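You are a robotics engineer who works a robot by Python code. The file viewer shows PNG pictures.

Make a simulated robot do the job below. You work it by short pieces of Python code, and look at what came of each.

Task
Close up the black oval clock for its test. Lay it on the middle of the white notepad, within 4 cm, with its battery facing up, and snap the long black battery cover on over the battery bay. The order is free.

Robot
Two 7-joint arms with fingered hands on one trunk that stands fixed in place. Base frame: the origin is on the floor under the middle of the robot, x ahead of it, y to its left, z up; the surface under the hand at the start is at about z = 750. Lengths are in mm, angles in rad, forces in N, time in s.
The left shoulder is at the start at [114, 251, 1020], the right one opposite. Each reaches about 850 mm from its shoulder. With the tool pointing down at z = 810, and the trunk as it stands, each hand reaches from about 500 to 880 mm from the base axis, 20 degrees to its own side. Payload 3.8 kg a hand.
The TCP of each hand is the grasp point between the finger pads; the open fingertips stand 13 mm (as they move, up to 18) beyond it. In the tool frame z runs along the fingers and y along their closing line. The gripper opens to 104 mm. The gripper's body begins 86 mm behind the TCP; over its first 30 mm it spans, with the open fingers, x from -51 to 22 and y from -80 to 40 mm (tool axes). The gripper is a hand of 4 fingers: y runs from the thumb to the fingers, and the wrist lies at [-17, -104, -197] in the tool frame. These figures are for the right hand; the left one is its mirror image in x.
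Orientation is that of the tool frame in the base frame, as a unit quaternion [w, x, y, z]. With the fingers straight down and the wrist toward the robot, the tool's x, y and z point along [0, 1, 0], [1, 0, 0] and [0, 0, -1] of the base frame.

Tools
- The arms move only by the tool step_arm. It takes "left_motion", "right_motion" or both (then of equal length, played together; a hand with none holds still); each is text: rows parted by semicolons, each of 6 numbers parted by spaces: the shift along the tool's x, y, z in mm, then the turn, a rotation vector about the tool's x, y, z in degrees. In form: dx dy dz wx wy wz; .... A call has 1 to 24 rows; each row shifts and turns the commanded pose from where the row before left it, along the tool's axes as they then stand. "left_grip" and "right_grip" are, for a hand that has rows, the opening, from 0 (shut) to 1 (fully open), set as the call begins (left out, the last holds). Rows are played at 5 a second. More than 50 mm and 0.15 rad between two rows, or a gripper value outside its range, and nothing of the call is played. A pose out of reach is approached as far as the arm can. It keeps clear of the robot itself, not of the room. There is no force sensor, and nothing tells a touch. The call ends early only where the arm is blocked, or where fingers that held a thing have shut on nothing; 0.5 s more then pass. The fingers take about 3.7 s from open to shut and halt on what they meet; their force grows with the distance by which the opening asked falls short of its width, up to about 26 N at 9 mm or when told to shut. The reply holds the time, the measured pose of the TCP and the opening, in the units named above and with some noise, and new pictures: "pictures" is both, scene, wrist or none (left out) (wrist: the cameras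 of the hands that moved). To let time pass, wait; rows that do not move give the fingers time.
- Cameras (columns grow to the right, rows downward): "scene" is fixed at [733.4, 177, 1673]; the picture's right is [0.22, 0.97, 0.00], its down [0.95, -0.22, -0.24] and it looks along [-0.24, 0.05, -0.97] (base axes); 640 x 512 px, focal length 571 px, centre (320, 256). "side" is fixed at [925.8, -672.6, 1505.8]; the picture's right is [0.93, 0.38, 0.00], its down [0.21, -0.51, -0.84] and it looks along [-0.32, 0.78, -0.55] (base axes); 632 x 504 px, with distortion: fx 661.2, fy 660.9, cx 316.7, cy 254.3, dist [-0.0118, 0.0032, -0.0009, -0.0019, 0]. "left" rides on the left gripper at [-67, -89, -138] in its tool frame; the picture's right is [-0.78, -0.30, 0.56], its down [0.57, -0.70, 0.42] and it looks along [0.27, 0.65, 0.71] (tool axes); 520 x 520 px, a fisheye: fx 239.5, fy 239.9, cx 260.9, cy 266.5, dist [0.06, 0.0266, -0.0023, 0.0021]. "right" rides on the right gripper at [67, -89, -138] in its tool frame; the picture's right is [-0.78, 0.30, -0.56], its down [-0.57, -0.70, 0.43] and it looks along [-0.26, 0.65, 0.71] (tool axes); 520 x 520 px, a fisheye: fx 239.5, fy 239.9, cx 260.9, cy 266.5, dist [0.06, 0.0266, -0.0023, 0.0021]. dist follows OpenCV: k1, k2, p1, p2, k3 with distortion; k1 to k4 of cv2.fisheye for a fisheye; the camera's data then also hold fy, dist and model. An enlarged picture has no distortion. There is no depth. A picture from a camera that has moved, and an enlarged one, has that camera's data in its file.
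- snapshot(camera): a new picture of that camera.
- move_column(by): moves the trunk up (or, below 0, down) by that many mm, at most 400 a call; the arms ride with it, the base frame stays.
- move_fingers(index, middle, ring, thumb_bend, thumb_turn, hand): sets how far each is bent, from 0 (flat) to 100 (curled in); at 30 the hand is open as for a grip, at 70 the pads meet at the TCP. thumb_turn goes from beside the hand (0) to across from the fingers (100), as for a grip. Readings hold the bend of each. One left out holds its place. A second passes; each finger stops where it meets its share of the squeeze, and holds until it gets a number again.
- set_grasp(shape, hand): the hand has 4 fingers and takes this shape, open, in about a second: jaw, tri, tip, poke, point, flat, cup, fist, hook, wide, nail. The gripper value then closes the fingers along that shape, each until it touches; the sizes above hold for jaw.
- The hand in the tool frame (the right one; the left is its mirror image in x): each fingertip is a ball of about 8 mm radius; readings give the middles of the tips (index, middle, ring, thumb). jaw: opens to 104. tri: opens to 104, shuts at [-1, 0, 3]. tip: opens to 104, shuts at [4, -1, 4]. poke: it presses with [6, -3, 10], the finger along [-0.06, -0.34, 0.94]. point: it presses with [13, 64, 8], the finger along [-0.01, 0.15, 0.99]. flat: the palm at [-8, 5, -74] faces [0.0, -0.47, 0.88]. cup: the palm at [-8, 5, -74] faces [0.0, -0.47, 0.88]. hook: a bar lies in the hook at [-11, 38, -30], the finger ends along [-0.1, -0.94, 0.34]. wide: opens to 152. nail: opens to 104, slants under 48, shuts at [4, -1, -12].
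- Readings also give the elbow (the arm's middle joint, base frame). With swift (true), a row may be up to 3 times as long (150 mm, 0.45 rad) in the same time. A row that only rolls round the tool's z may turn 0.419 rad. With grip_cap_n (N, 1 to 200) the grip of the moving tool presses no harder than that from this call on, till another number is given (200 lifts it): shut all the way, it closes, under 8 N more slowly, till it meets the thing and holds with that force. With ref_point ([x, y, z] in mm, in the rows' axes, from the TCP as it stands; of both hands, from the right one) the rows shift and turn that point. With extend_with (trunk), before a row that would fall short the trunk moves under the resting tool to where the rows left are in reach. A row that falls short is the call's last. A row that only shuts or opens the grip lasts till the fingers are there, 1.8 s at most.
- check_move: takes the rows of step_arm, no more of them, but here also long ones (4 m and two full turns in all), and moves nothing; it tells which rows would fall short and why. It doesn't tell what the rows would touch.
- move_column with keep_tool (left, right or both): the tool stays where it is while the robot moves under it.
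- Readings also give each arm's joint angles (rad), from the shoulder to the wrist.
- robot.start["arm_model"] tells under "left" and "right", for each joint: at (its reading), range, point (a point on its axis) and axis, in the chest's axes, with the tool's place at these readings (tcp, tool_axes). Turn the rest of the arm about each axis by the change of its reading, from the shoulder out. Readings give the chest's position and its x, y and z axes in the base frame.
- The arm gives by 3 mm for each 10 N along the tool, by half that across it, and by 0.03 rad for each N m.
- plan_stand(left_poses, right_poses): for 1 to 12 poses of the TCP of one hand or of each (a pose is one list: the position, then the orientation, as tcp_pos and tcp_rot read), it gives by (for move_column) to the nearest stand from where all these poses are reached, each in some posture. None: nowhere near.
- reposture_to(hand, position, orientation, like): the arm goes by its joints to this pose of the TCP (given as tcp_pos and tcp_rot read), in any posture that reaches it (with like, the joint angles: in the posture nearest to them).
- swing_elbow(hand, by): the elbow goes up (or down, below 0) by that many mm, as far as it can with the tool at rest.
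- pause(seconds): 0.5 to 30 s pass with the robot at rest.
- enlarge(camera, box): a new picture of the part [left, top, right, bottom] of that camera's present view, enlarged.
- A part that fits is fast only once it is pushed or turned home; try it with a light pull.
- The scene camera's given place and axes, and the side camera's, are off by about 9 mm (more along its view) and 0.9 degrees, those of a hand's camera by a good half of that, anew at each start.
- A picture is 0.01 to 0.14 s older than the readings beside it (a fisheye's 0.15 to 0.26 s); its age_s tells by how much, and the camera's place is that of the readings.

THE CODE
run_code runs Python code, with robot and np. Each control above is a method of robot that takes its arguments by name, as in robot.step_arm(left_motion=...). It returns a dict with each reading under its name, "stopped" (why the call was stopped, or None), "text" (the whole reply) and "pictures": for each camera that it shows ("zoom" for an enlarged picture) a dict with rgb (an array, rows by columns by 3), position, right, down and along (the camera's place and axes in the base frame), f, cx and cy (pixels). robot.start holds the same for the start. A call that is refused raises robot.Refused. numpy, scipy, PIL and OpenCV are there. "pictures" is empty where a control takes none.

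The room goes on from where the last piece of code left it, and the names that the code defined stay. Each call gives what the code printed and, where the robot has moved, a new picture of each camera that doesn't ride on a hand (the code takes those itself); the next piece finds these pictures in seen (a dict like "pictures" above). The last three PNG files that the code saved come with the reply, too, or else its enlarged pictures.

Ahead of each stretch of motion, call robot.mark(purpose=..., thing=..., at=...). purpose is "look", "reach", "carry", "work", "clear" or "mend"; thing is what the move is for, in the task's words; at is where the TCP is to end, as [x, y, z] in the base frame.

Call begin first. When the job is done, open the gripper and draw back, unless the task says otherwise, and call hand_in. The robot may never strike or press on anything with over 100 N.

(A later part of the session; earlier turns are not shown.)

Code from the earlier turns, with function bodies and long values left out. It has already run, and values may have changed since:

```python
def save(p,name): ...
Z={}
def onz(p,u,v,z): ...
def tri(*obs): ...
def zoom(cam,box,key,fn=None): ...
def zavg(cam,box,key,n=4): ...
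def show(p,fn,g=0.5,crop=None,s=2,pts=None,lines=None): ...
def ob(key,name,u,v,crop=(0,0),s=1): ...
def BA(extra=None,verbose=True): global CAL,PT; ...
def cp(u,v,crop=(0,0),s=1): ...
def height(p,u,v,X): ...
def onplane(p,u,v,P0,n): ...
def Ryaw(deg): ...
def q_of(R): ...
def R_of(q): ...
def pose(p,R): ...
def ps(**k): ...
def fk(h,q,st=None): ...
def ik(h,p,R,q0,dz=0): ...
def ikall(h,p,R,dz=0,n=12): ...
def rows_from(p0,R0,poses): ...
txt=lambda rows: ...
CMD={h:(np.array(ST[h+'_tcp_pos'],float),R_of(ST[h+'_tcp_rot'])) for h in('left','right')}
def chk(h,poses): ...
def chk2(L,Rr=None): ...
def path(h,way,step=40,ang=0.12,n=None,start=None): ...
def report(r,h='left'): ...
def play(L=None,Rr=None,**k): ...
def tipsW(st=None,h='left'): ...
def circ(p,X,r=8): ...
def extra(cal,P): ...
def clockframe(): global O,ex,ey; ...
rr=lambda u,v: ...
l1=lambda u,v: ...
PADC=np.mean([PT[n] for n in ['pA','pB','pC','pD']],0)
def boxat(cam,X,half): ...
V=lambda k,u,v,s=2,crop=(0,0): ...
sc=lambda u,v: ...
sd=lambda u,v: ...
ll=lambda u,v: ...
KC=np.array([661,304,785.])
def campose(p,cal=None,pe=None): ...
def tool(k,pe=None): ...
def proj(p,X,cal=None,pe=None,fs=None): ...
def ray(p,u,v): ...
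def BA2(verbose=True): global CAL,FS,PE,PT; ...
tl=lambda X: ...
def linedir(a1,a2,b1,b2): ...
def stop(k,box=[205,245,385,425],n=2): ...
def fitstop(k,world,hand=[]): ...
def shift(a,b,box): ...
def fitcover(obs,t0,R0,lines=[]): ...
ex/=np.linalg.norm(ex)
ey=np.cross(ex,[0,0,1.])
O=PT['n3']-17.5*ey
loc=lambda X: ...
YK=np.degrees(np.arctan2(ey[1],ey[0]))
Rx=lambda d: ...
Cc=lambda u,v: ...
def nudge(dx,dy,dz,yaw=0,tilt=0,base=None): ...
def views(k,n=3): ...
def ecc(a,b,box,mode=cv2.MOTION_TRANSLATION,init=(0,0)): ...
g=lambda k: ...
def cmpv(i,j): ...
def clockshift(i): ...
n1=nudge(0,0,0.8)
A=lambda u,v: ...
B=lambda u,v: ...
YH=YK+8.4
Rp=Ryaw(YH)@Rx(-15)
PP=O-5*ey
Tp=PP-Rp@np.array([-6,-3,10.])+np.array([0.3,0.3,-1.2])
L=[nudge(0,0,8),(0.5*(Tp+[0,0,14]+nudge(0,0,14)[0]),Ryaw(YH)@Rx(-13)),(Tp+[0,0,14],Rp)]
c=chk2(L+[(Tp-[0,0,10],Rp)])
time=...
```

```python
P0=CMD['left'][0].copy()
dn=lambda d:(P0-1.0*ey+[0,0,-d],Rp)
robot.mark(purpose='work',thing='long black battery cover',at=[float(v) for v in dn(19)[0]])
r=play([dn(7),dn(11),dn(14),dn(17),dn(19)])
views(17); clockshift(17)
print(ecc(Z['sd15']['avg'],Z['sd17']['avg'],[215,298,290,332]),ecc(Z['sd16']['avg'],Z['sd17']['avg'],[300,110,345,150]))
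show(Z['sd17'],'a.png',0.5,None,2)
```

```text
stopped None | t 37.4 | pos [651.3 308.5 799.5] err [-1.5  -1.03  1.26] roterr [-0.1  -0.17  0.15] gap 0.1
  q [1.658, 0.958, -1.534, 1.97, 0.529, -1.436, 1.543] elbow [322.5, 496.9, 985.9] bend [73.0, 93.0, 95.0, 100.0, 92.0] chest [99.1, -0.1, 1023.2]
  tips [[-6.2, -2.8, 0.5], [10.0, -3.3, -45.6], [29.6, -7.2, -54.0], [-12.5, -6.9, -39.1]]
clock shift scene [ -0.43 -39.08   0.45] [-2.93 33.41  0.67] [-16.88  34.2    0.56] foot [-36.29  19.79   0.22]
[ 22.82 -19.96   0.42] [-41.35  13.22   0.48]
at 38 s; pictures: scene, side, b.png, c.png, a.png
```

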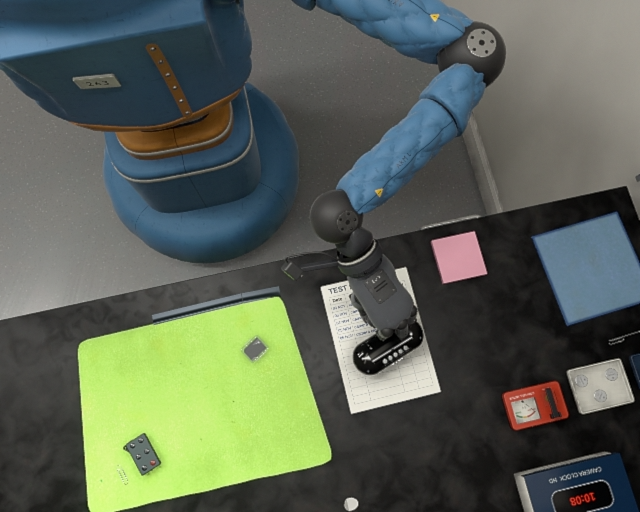

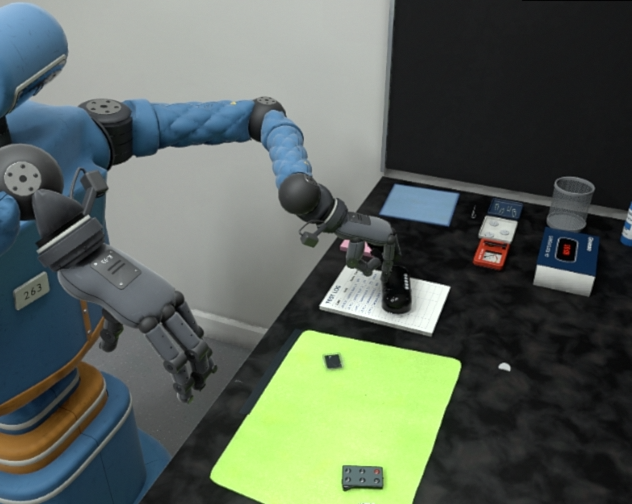

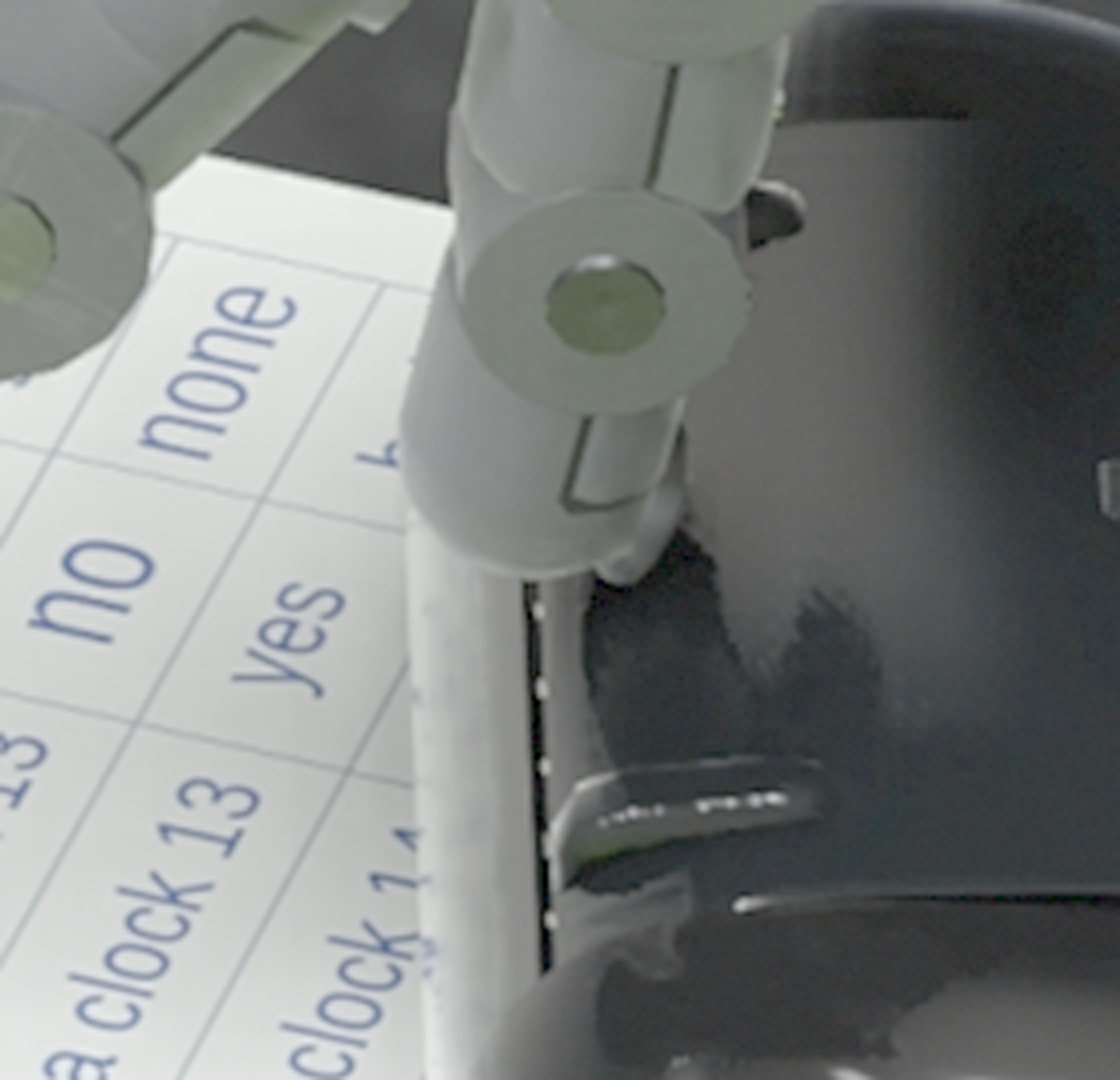

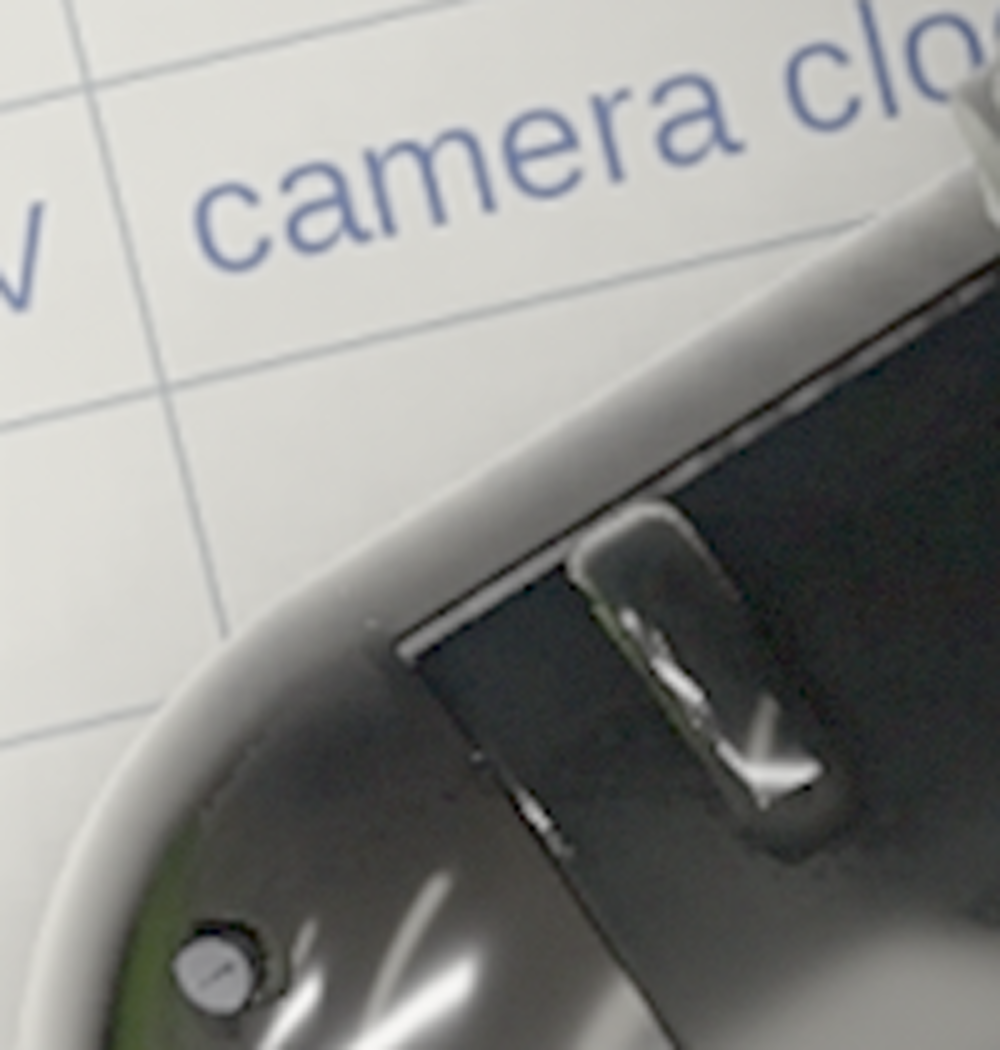

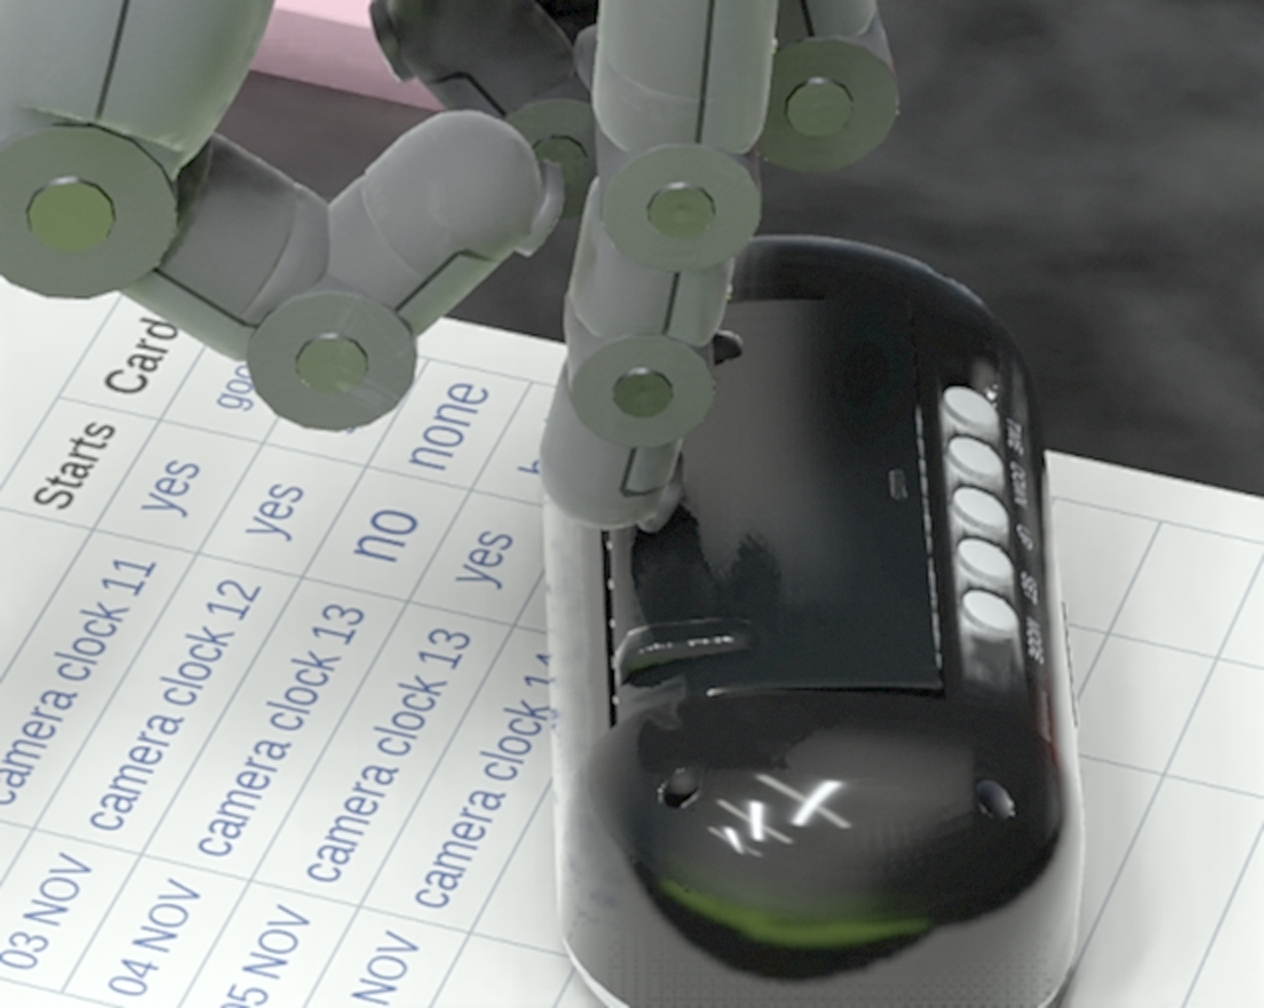

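```python
KC2=KC+[20,6,0]
p=stop(18,[215,215,385,385],3); show(p,'a.png',0.45,None,2)
p=zavg('side',boxat('side',KC2+[0,0,0],32),'sd18',4); show(p,'b.png',0.42,None,2)
p=zavg('scene',boxat('scene',KC2,36),'sc18',4); show(p,'c.png',0.45,None,2)
```

```text
at 38 s; pictures: a.png, b.png, c.png
```

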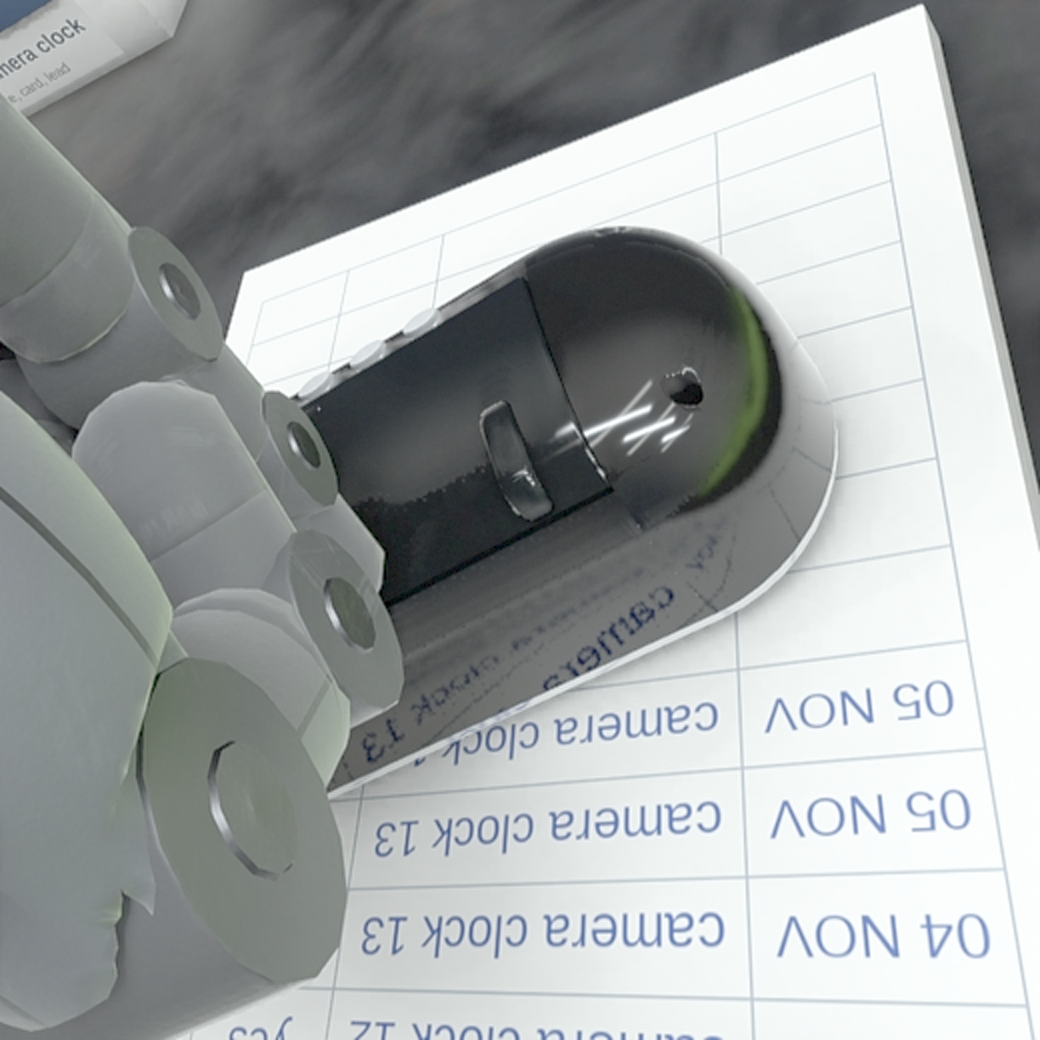

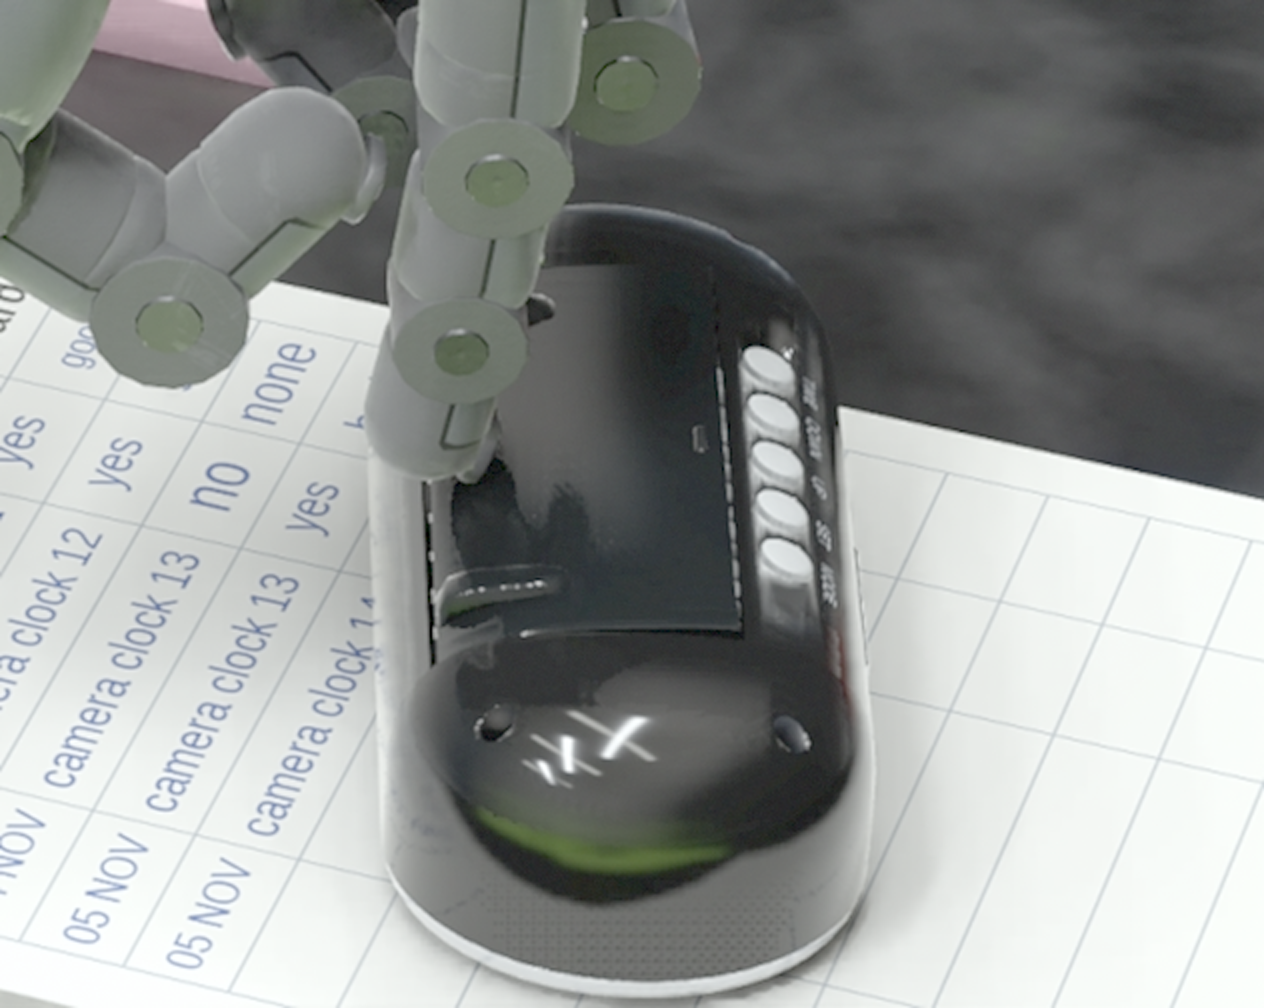

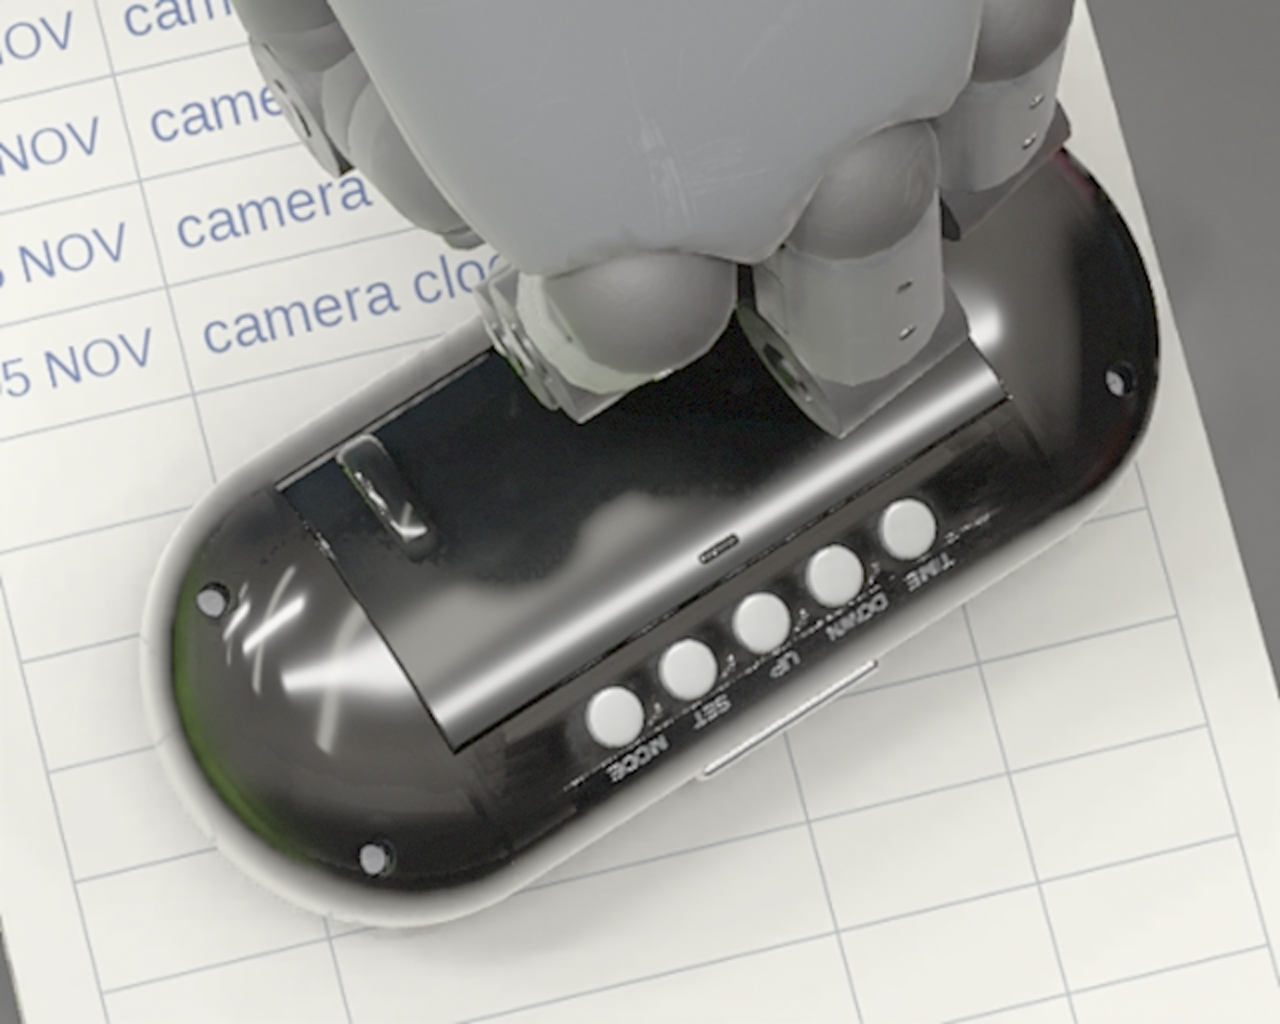

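```python
O_old,ex_old,ey_old=O.copy(),ex.copy(),ey.copy()
N={}
for n,a,b in [('1',(908,529),(766,367)),('3',(762,622),(776,460)),('5',(614,716),(784,557))]:
    N[n],e=tri(V('sc18',*a),V('sd18',*b)); print(n,N[n],e)
ex=N['1']-N['5']; ex[2]=0; ex/=np.linalg.norm(ex); ey=np.cross(ex,[0,0,1.]); O=N['3']-17.5*ey; YK=np.degrees(np.arctan2(ey[1],ey[0])); print(O,YK,'off pad centre',O-PADC)
for nm,a,b in [('s2',(213,600),(496,722)),('s4',(376,858),(790,734)),('feet near',(280,492),(438,663)),('notch near',(456,750),(743,630)),('notch far',(1006,396),(713,270)),('notch',(719,549),(700,438))]:
    X,e=tri(V('sc18',*a),V('sd18',*b)); print(nm,loc(X),e)
print('tip',loc(tipsW()[0]), 'nail',loc(onplane(*V('sd18',470,482),O-3*ex,ex)))
show(Z['sd18'],'a.png',0.38,(195,270,400,380),6); show(Z['sd18'],'b.png',0.35,(225,90,430,200),6); show(Z['L18'],'c.png',0.4,(180,120,350,310),6)
```

```text
1 [688.77 336.84 790.8 ] [0.51, 0.51]
3 [695.15 318.49 791.05] [0.43, 0.43]
5 [701.44 300.02 791.13] [0.46, 0.46]
[678.61 312.8  791.05] 18.990089556728556 off pad centre [17.29  8.58 32.36]
s2 [-50.04 -16.49 788.55] [0.52, 0.52]
s4 [-49.86  16.65 788.28] [0.39, 0.39]
feet near [-37.16 -22.63 787.07] [0.54, 0.54]
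notch near [-36.54  11.55 792.91] [0.28, 0.28]
notch far [ 36.37  11.38 792.99] [0.09, 0.09]
notch [ -0.08   8.38 793.87] [0.39, 0.39]
tip [ -1.61 -29.15 798.3 ] nail [ -3.   -18.65 788.47]
at 38 s; pictures: a.png, b.png, c.png
```

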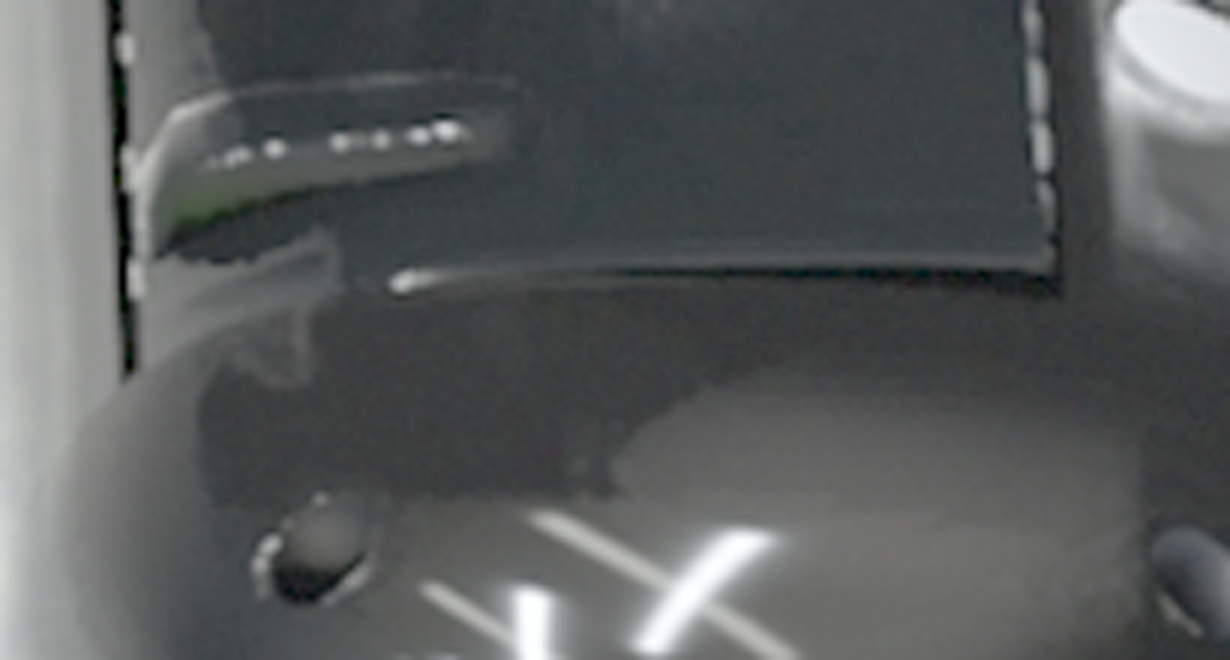

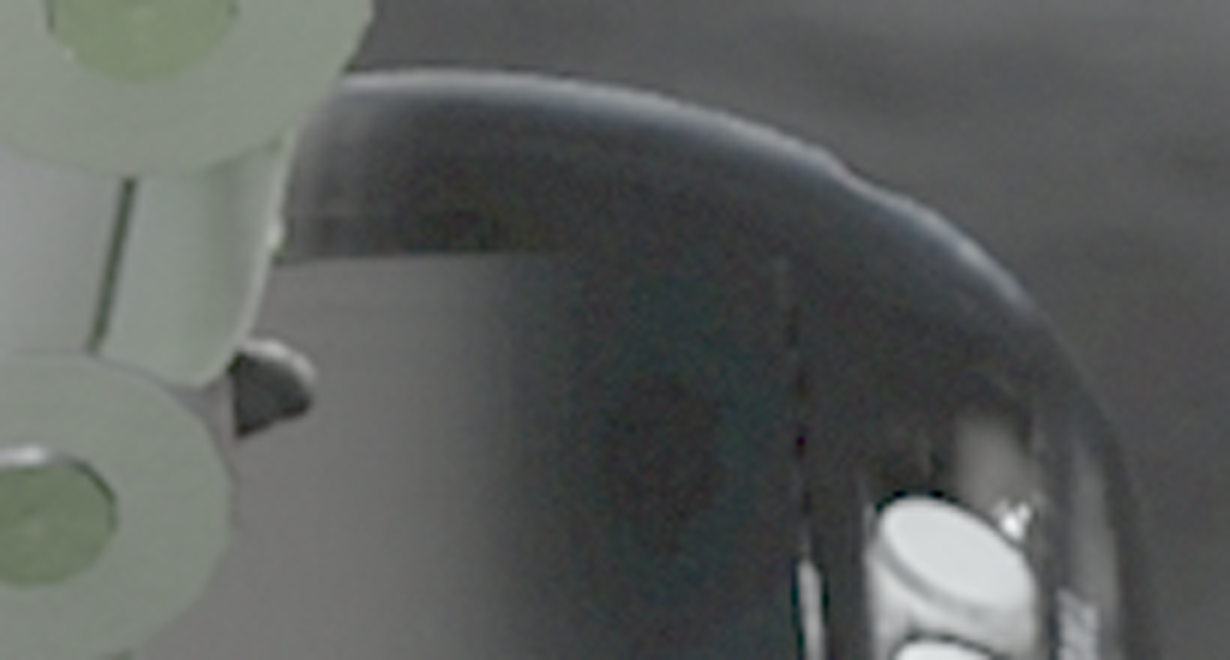

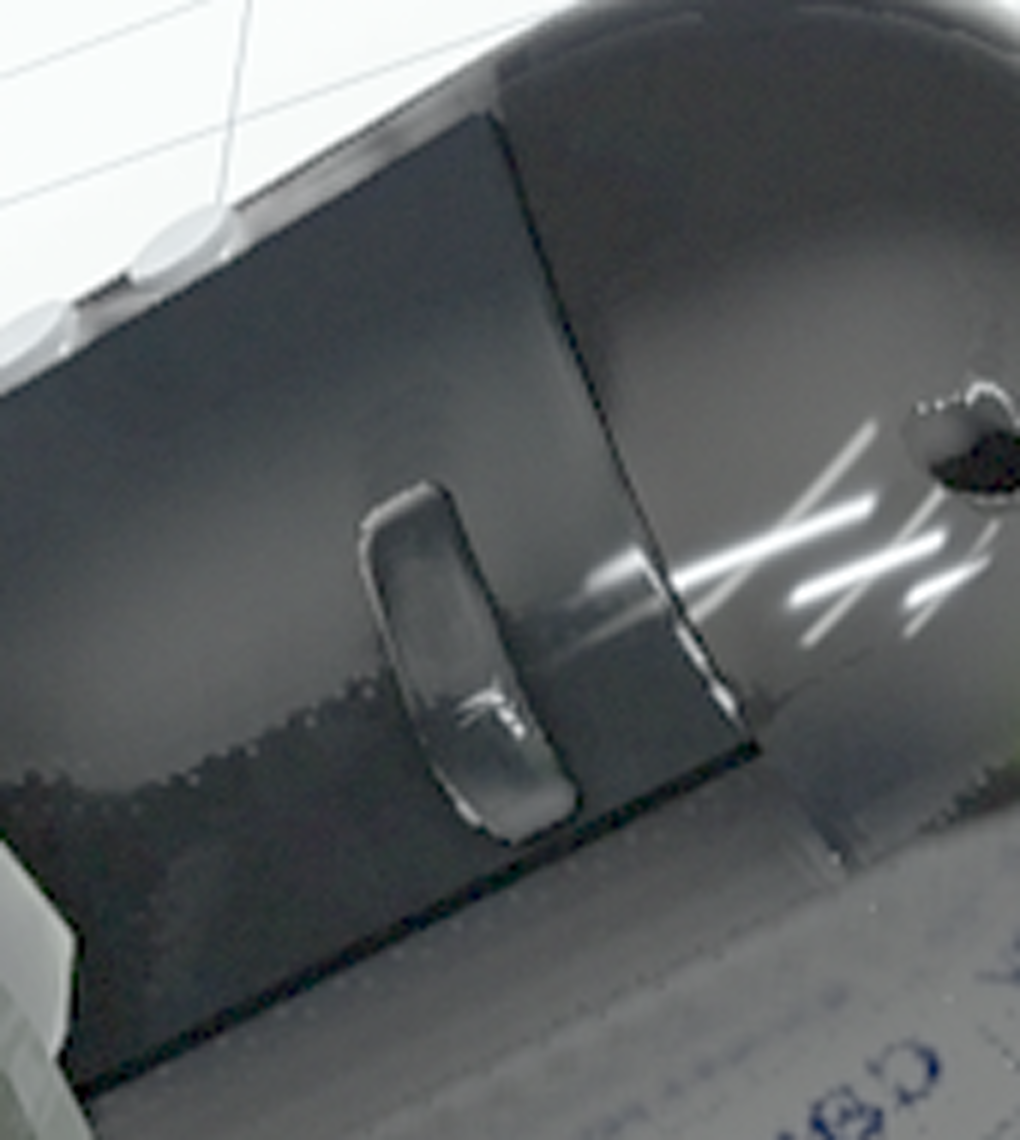

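```python
P1=CMD['left'][0].copy()
robot.mark(purpose='mend',thing='long black battery cover',at=[float(v) for v in P1+18*ey+[0,0,15]])
r=play([(P1+[0,0,5],Rp),(P1+4*ey+[0,0,12],Rp),(P1+18*ey+[0,0,15],Rp)])
def views2(k,n=3):
    p=stop(k,[215,215,385,385],n)
    p=zavg('side',boxat('side',KC2,32),'sd%d'%k,n); show(p,'a.png',0.42,None,2)
    show(p,'b.png',0.38,(195,270,400,380),6)
    p=zavg('scene',boxat('scene',KC2,36),'sc%d'%k,n); show(p,'c.png',0.45,None,2)
views2(19)
```

```text
stopped None | t 38.7 | pos [668.8 313.5 814.2] err [-1.02 -1.88  0.96] roterr [-0.14 -0.    0.22] gap 0.1
  q [1.681, 0.942, -1.51, 1.908, 0.565, -1.417, 1.487] elbow [326.0, 490.7, 991.5] bend [71.0, 93.0, 95.0, 100.0, 100.0] chest [100.9, -0.0, 1023.4]
  tips [[-6.6, -0.7, 2.8], [10.0, -3.3, -45.6], [29.6, -7.2, -54.0], [-7.5, -4.1, -39.3]]
at 39 s; pictures: scene, side, a.png, b.png, c.png
```

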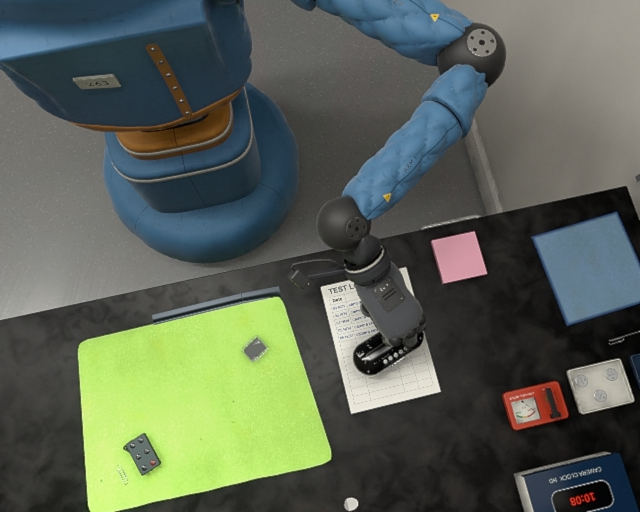

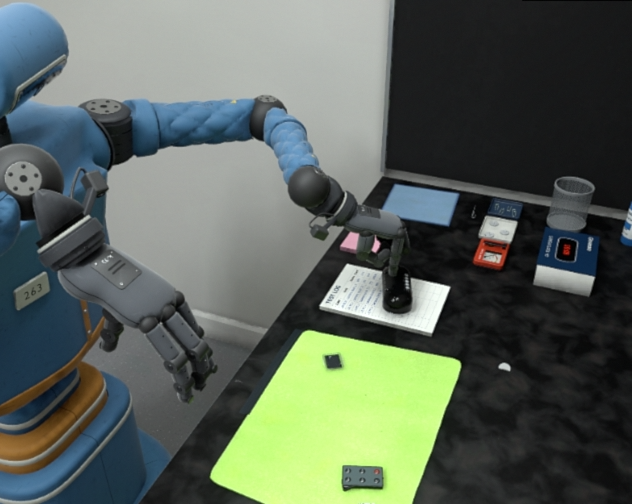

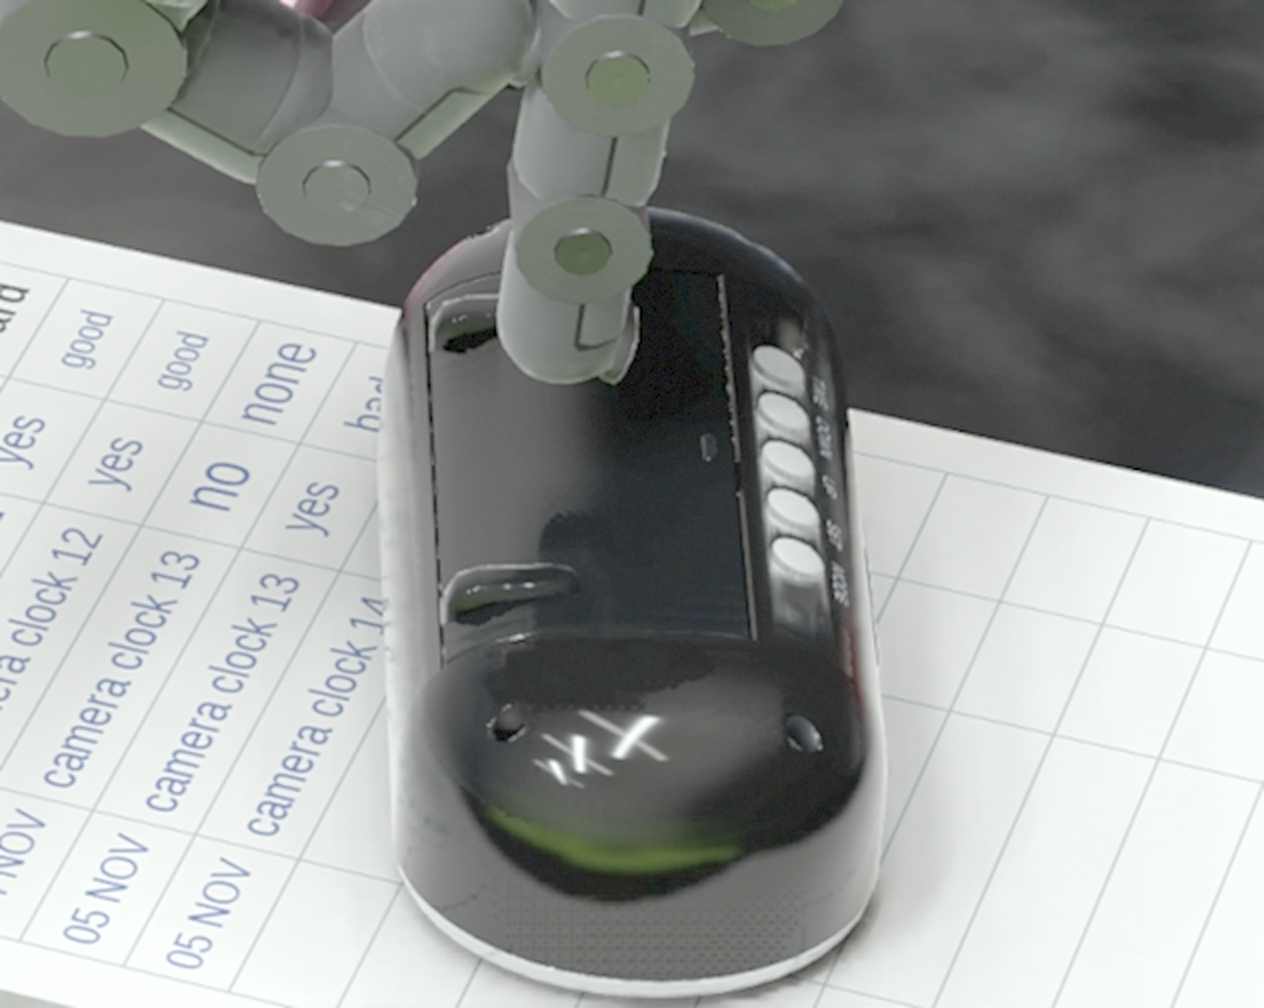

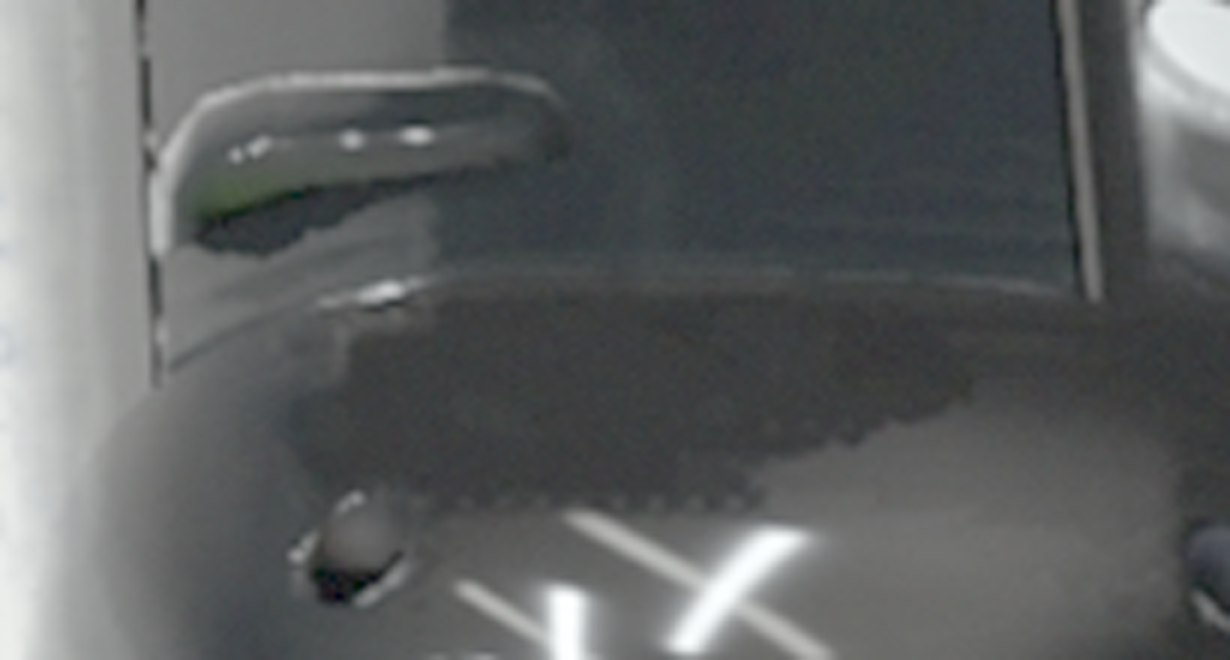

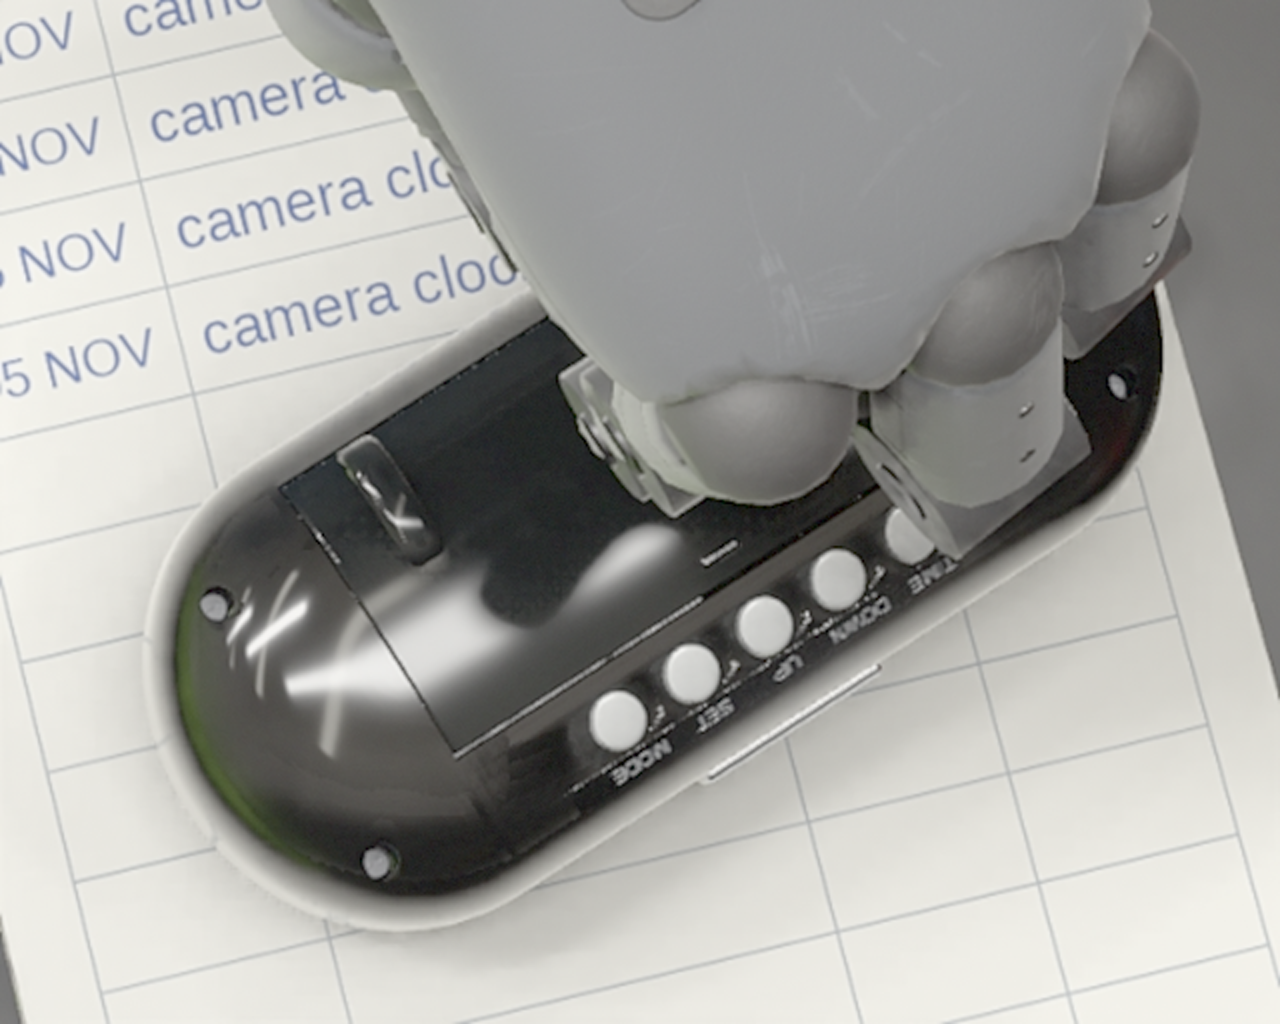

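```python
N={}
for n,a,b in [('2',(838,579),(781,415)),('3',(765,626),(786,461)),('5',(618,720),(795,558))]:
    N[n],e=tri(V('sc19',*a),V('sd19',*b)); print(n,N[n],e)
ex=N['2']-N['5']; ex[2]=0; ex/=np.linalg.norm(ex); ey=np.cross(ex,[0,0,1.]); O=N['3']-17.5*ey; print(O,'off pad centre',O-PADC,np.linalg.norm((O-PADC)[:2]))
for nm,a,b in [('feet near',(281,490),(445,663)),('notch near',(458,753),(750,639)),('notch',(720,551),(709,447))]:
    X,e=tri(V('sc19',*a),V('sd19',*b)); print(nm,loc(X),e)
p=zavg('left',[240,270,350,380],'L19z',5); show(p,'a.png',0.4,None,2)
show(Z['sd19'],'b.png',0.35,(195,95,420,215),5); show(Z['sc19'],'c.png',0.42,(120,200,320,400),5)
```

```text
2 [692.74 327.99 790.7 ] [0.12, 0.12]
3 [695.96 318.79 790.96] [0.11, 0.11]
5 [702.29 300.44 790.98] [0.11, 0.11]
[679.42 313.07 790.96] off pad centre [18.11  8.85 32.28] 20.153553583312497
feet near [-36.92 -23.22 787.03] [0.07, 0.07]
notch near [-36.42  11.27 791.6 ] [0.02, 0.02]
notch [  0.04   8.22 792.58] [0.06, 0.06]
at 39 s; pictures: a.png, b.png, c.png
```

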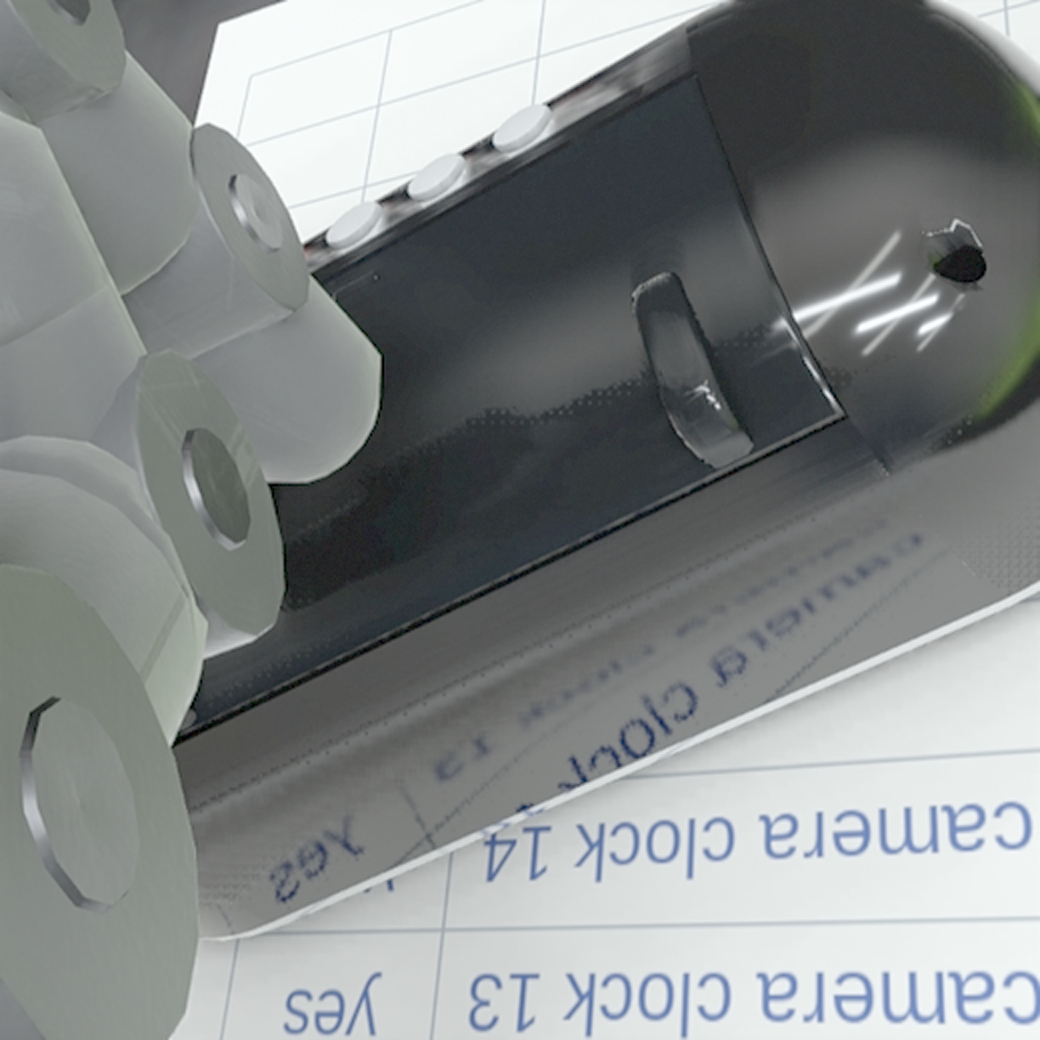

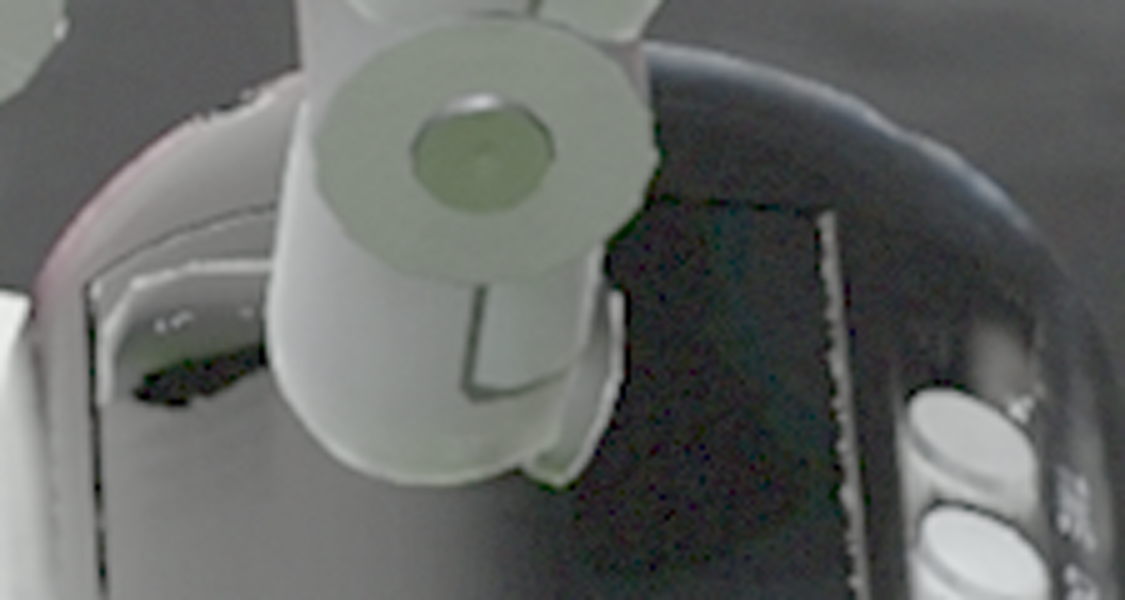

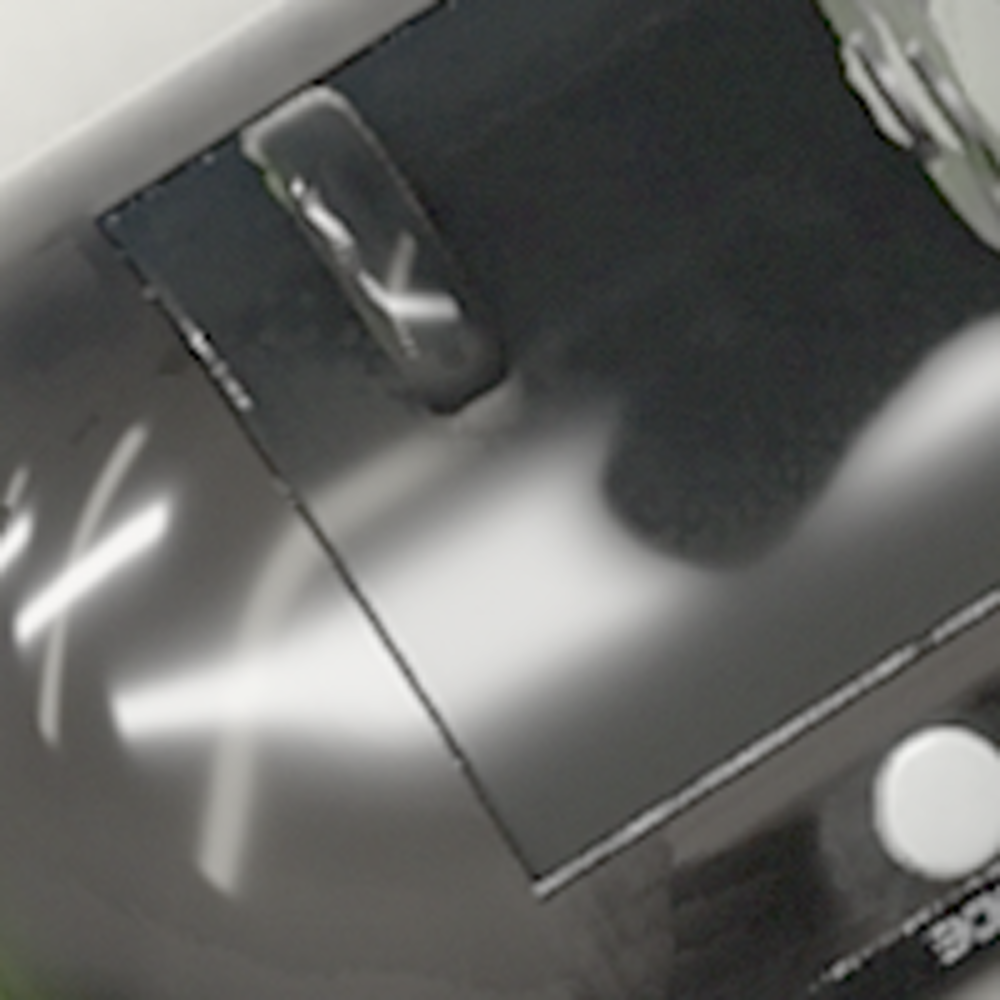

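```python
P2=CMD['left'][0].copy(); E=np.array([620,335,925.])
L=path('left',[(P2+[-6,2,35],Rp),(E,Ryaw(15)@Rx(-10))],step=32)
c=chk2(L); print(c)
if c.startswith('every'):
    robot.mark(purpose='clear',thing='black oval clock',at=[float(v) for v in E])
    r=play(L)
    r=robot.set_grasp(shape='jaw',hand='left'); report(r); time.sleep(1.5)
    p=zavg('side',boxat('side',KC2,32),'sd20',3); show(p,'a.png',0.45,None,2)
    p=zavg('scene',[300,255,460,425],'sc20',2); show(p,'b.png',0.6,None,2,pts=[proj(p,PT[n]) for n in ['pA','pB','pC','pD']]+[proj(p,[PADC[0],PADC[1],792]),proj(p,O)])
    p=zavg('scene',boxat('scene',KC2,36),'sc21',3); show(p,'c.png',0.45,None,2)
```

```text
every row is in reach

stopped None | t 40.3 | pos [617.7 333.9 924.5] err [-2.3 -1.1 -0.5] roterr [ 0.38 -0.42 -0.05] gap 0.1
  q [1.869, 1.126, -1.363, 2.04, 0.935, -1.447, 1.155] elbow [278.3, 530.4, 1034.9] bend [71.0, 93.0, 95.0, 100.0, 100.0] chest [98.6, -0.5, 1025.8]
  tips [[-6.6, -0.7, 2.8], [10.0, -3.3, -45.6], [29.6, -7.2, -54.0], [-7.5, -4.1, -39.3]]
stopped None | t 41.2 | pos [616.8 335.2 924.4] err [-3.2  0.2 -0.6] roterr [ 0.21 -0.45  0.03] gap 93.2
  q [1.871, 1.124, -1.363, 2.037, 0.935, -1.447, 1.154] elbow [278.8, 529.2, 1033.1] bend [34.0, 35.0, 36.0, 35.0, 98.0] chest [98.6, -0.5, 1025.8]
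  tips [[-11.9, 52.5, 5.3], [11.3, 52.7, 4.9], [34.0, 51.1, 2.1], [0.2, -57.2, 2.1]]
at 41 s; pictures: scene, side, a.png, b.png, c.png
```

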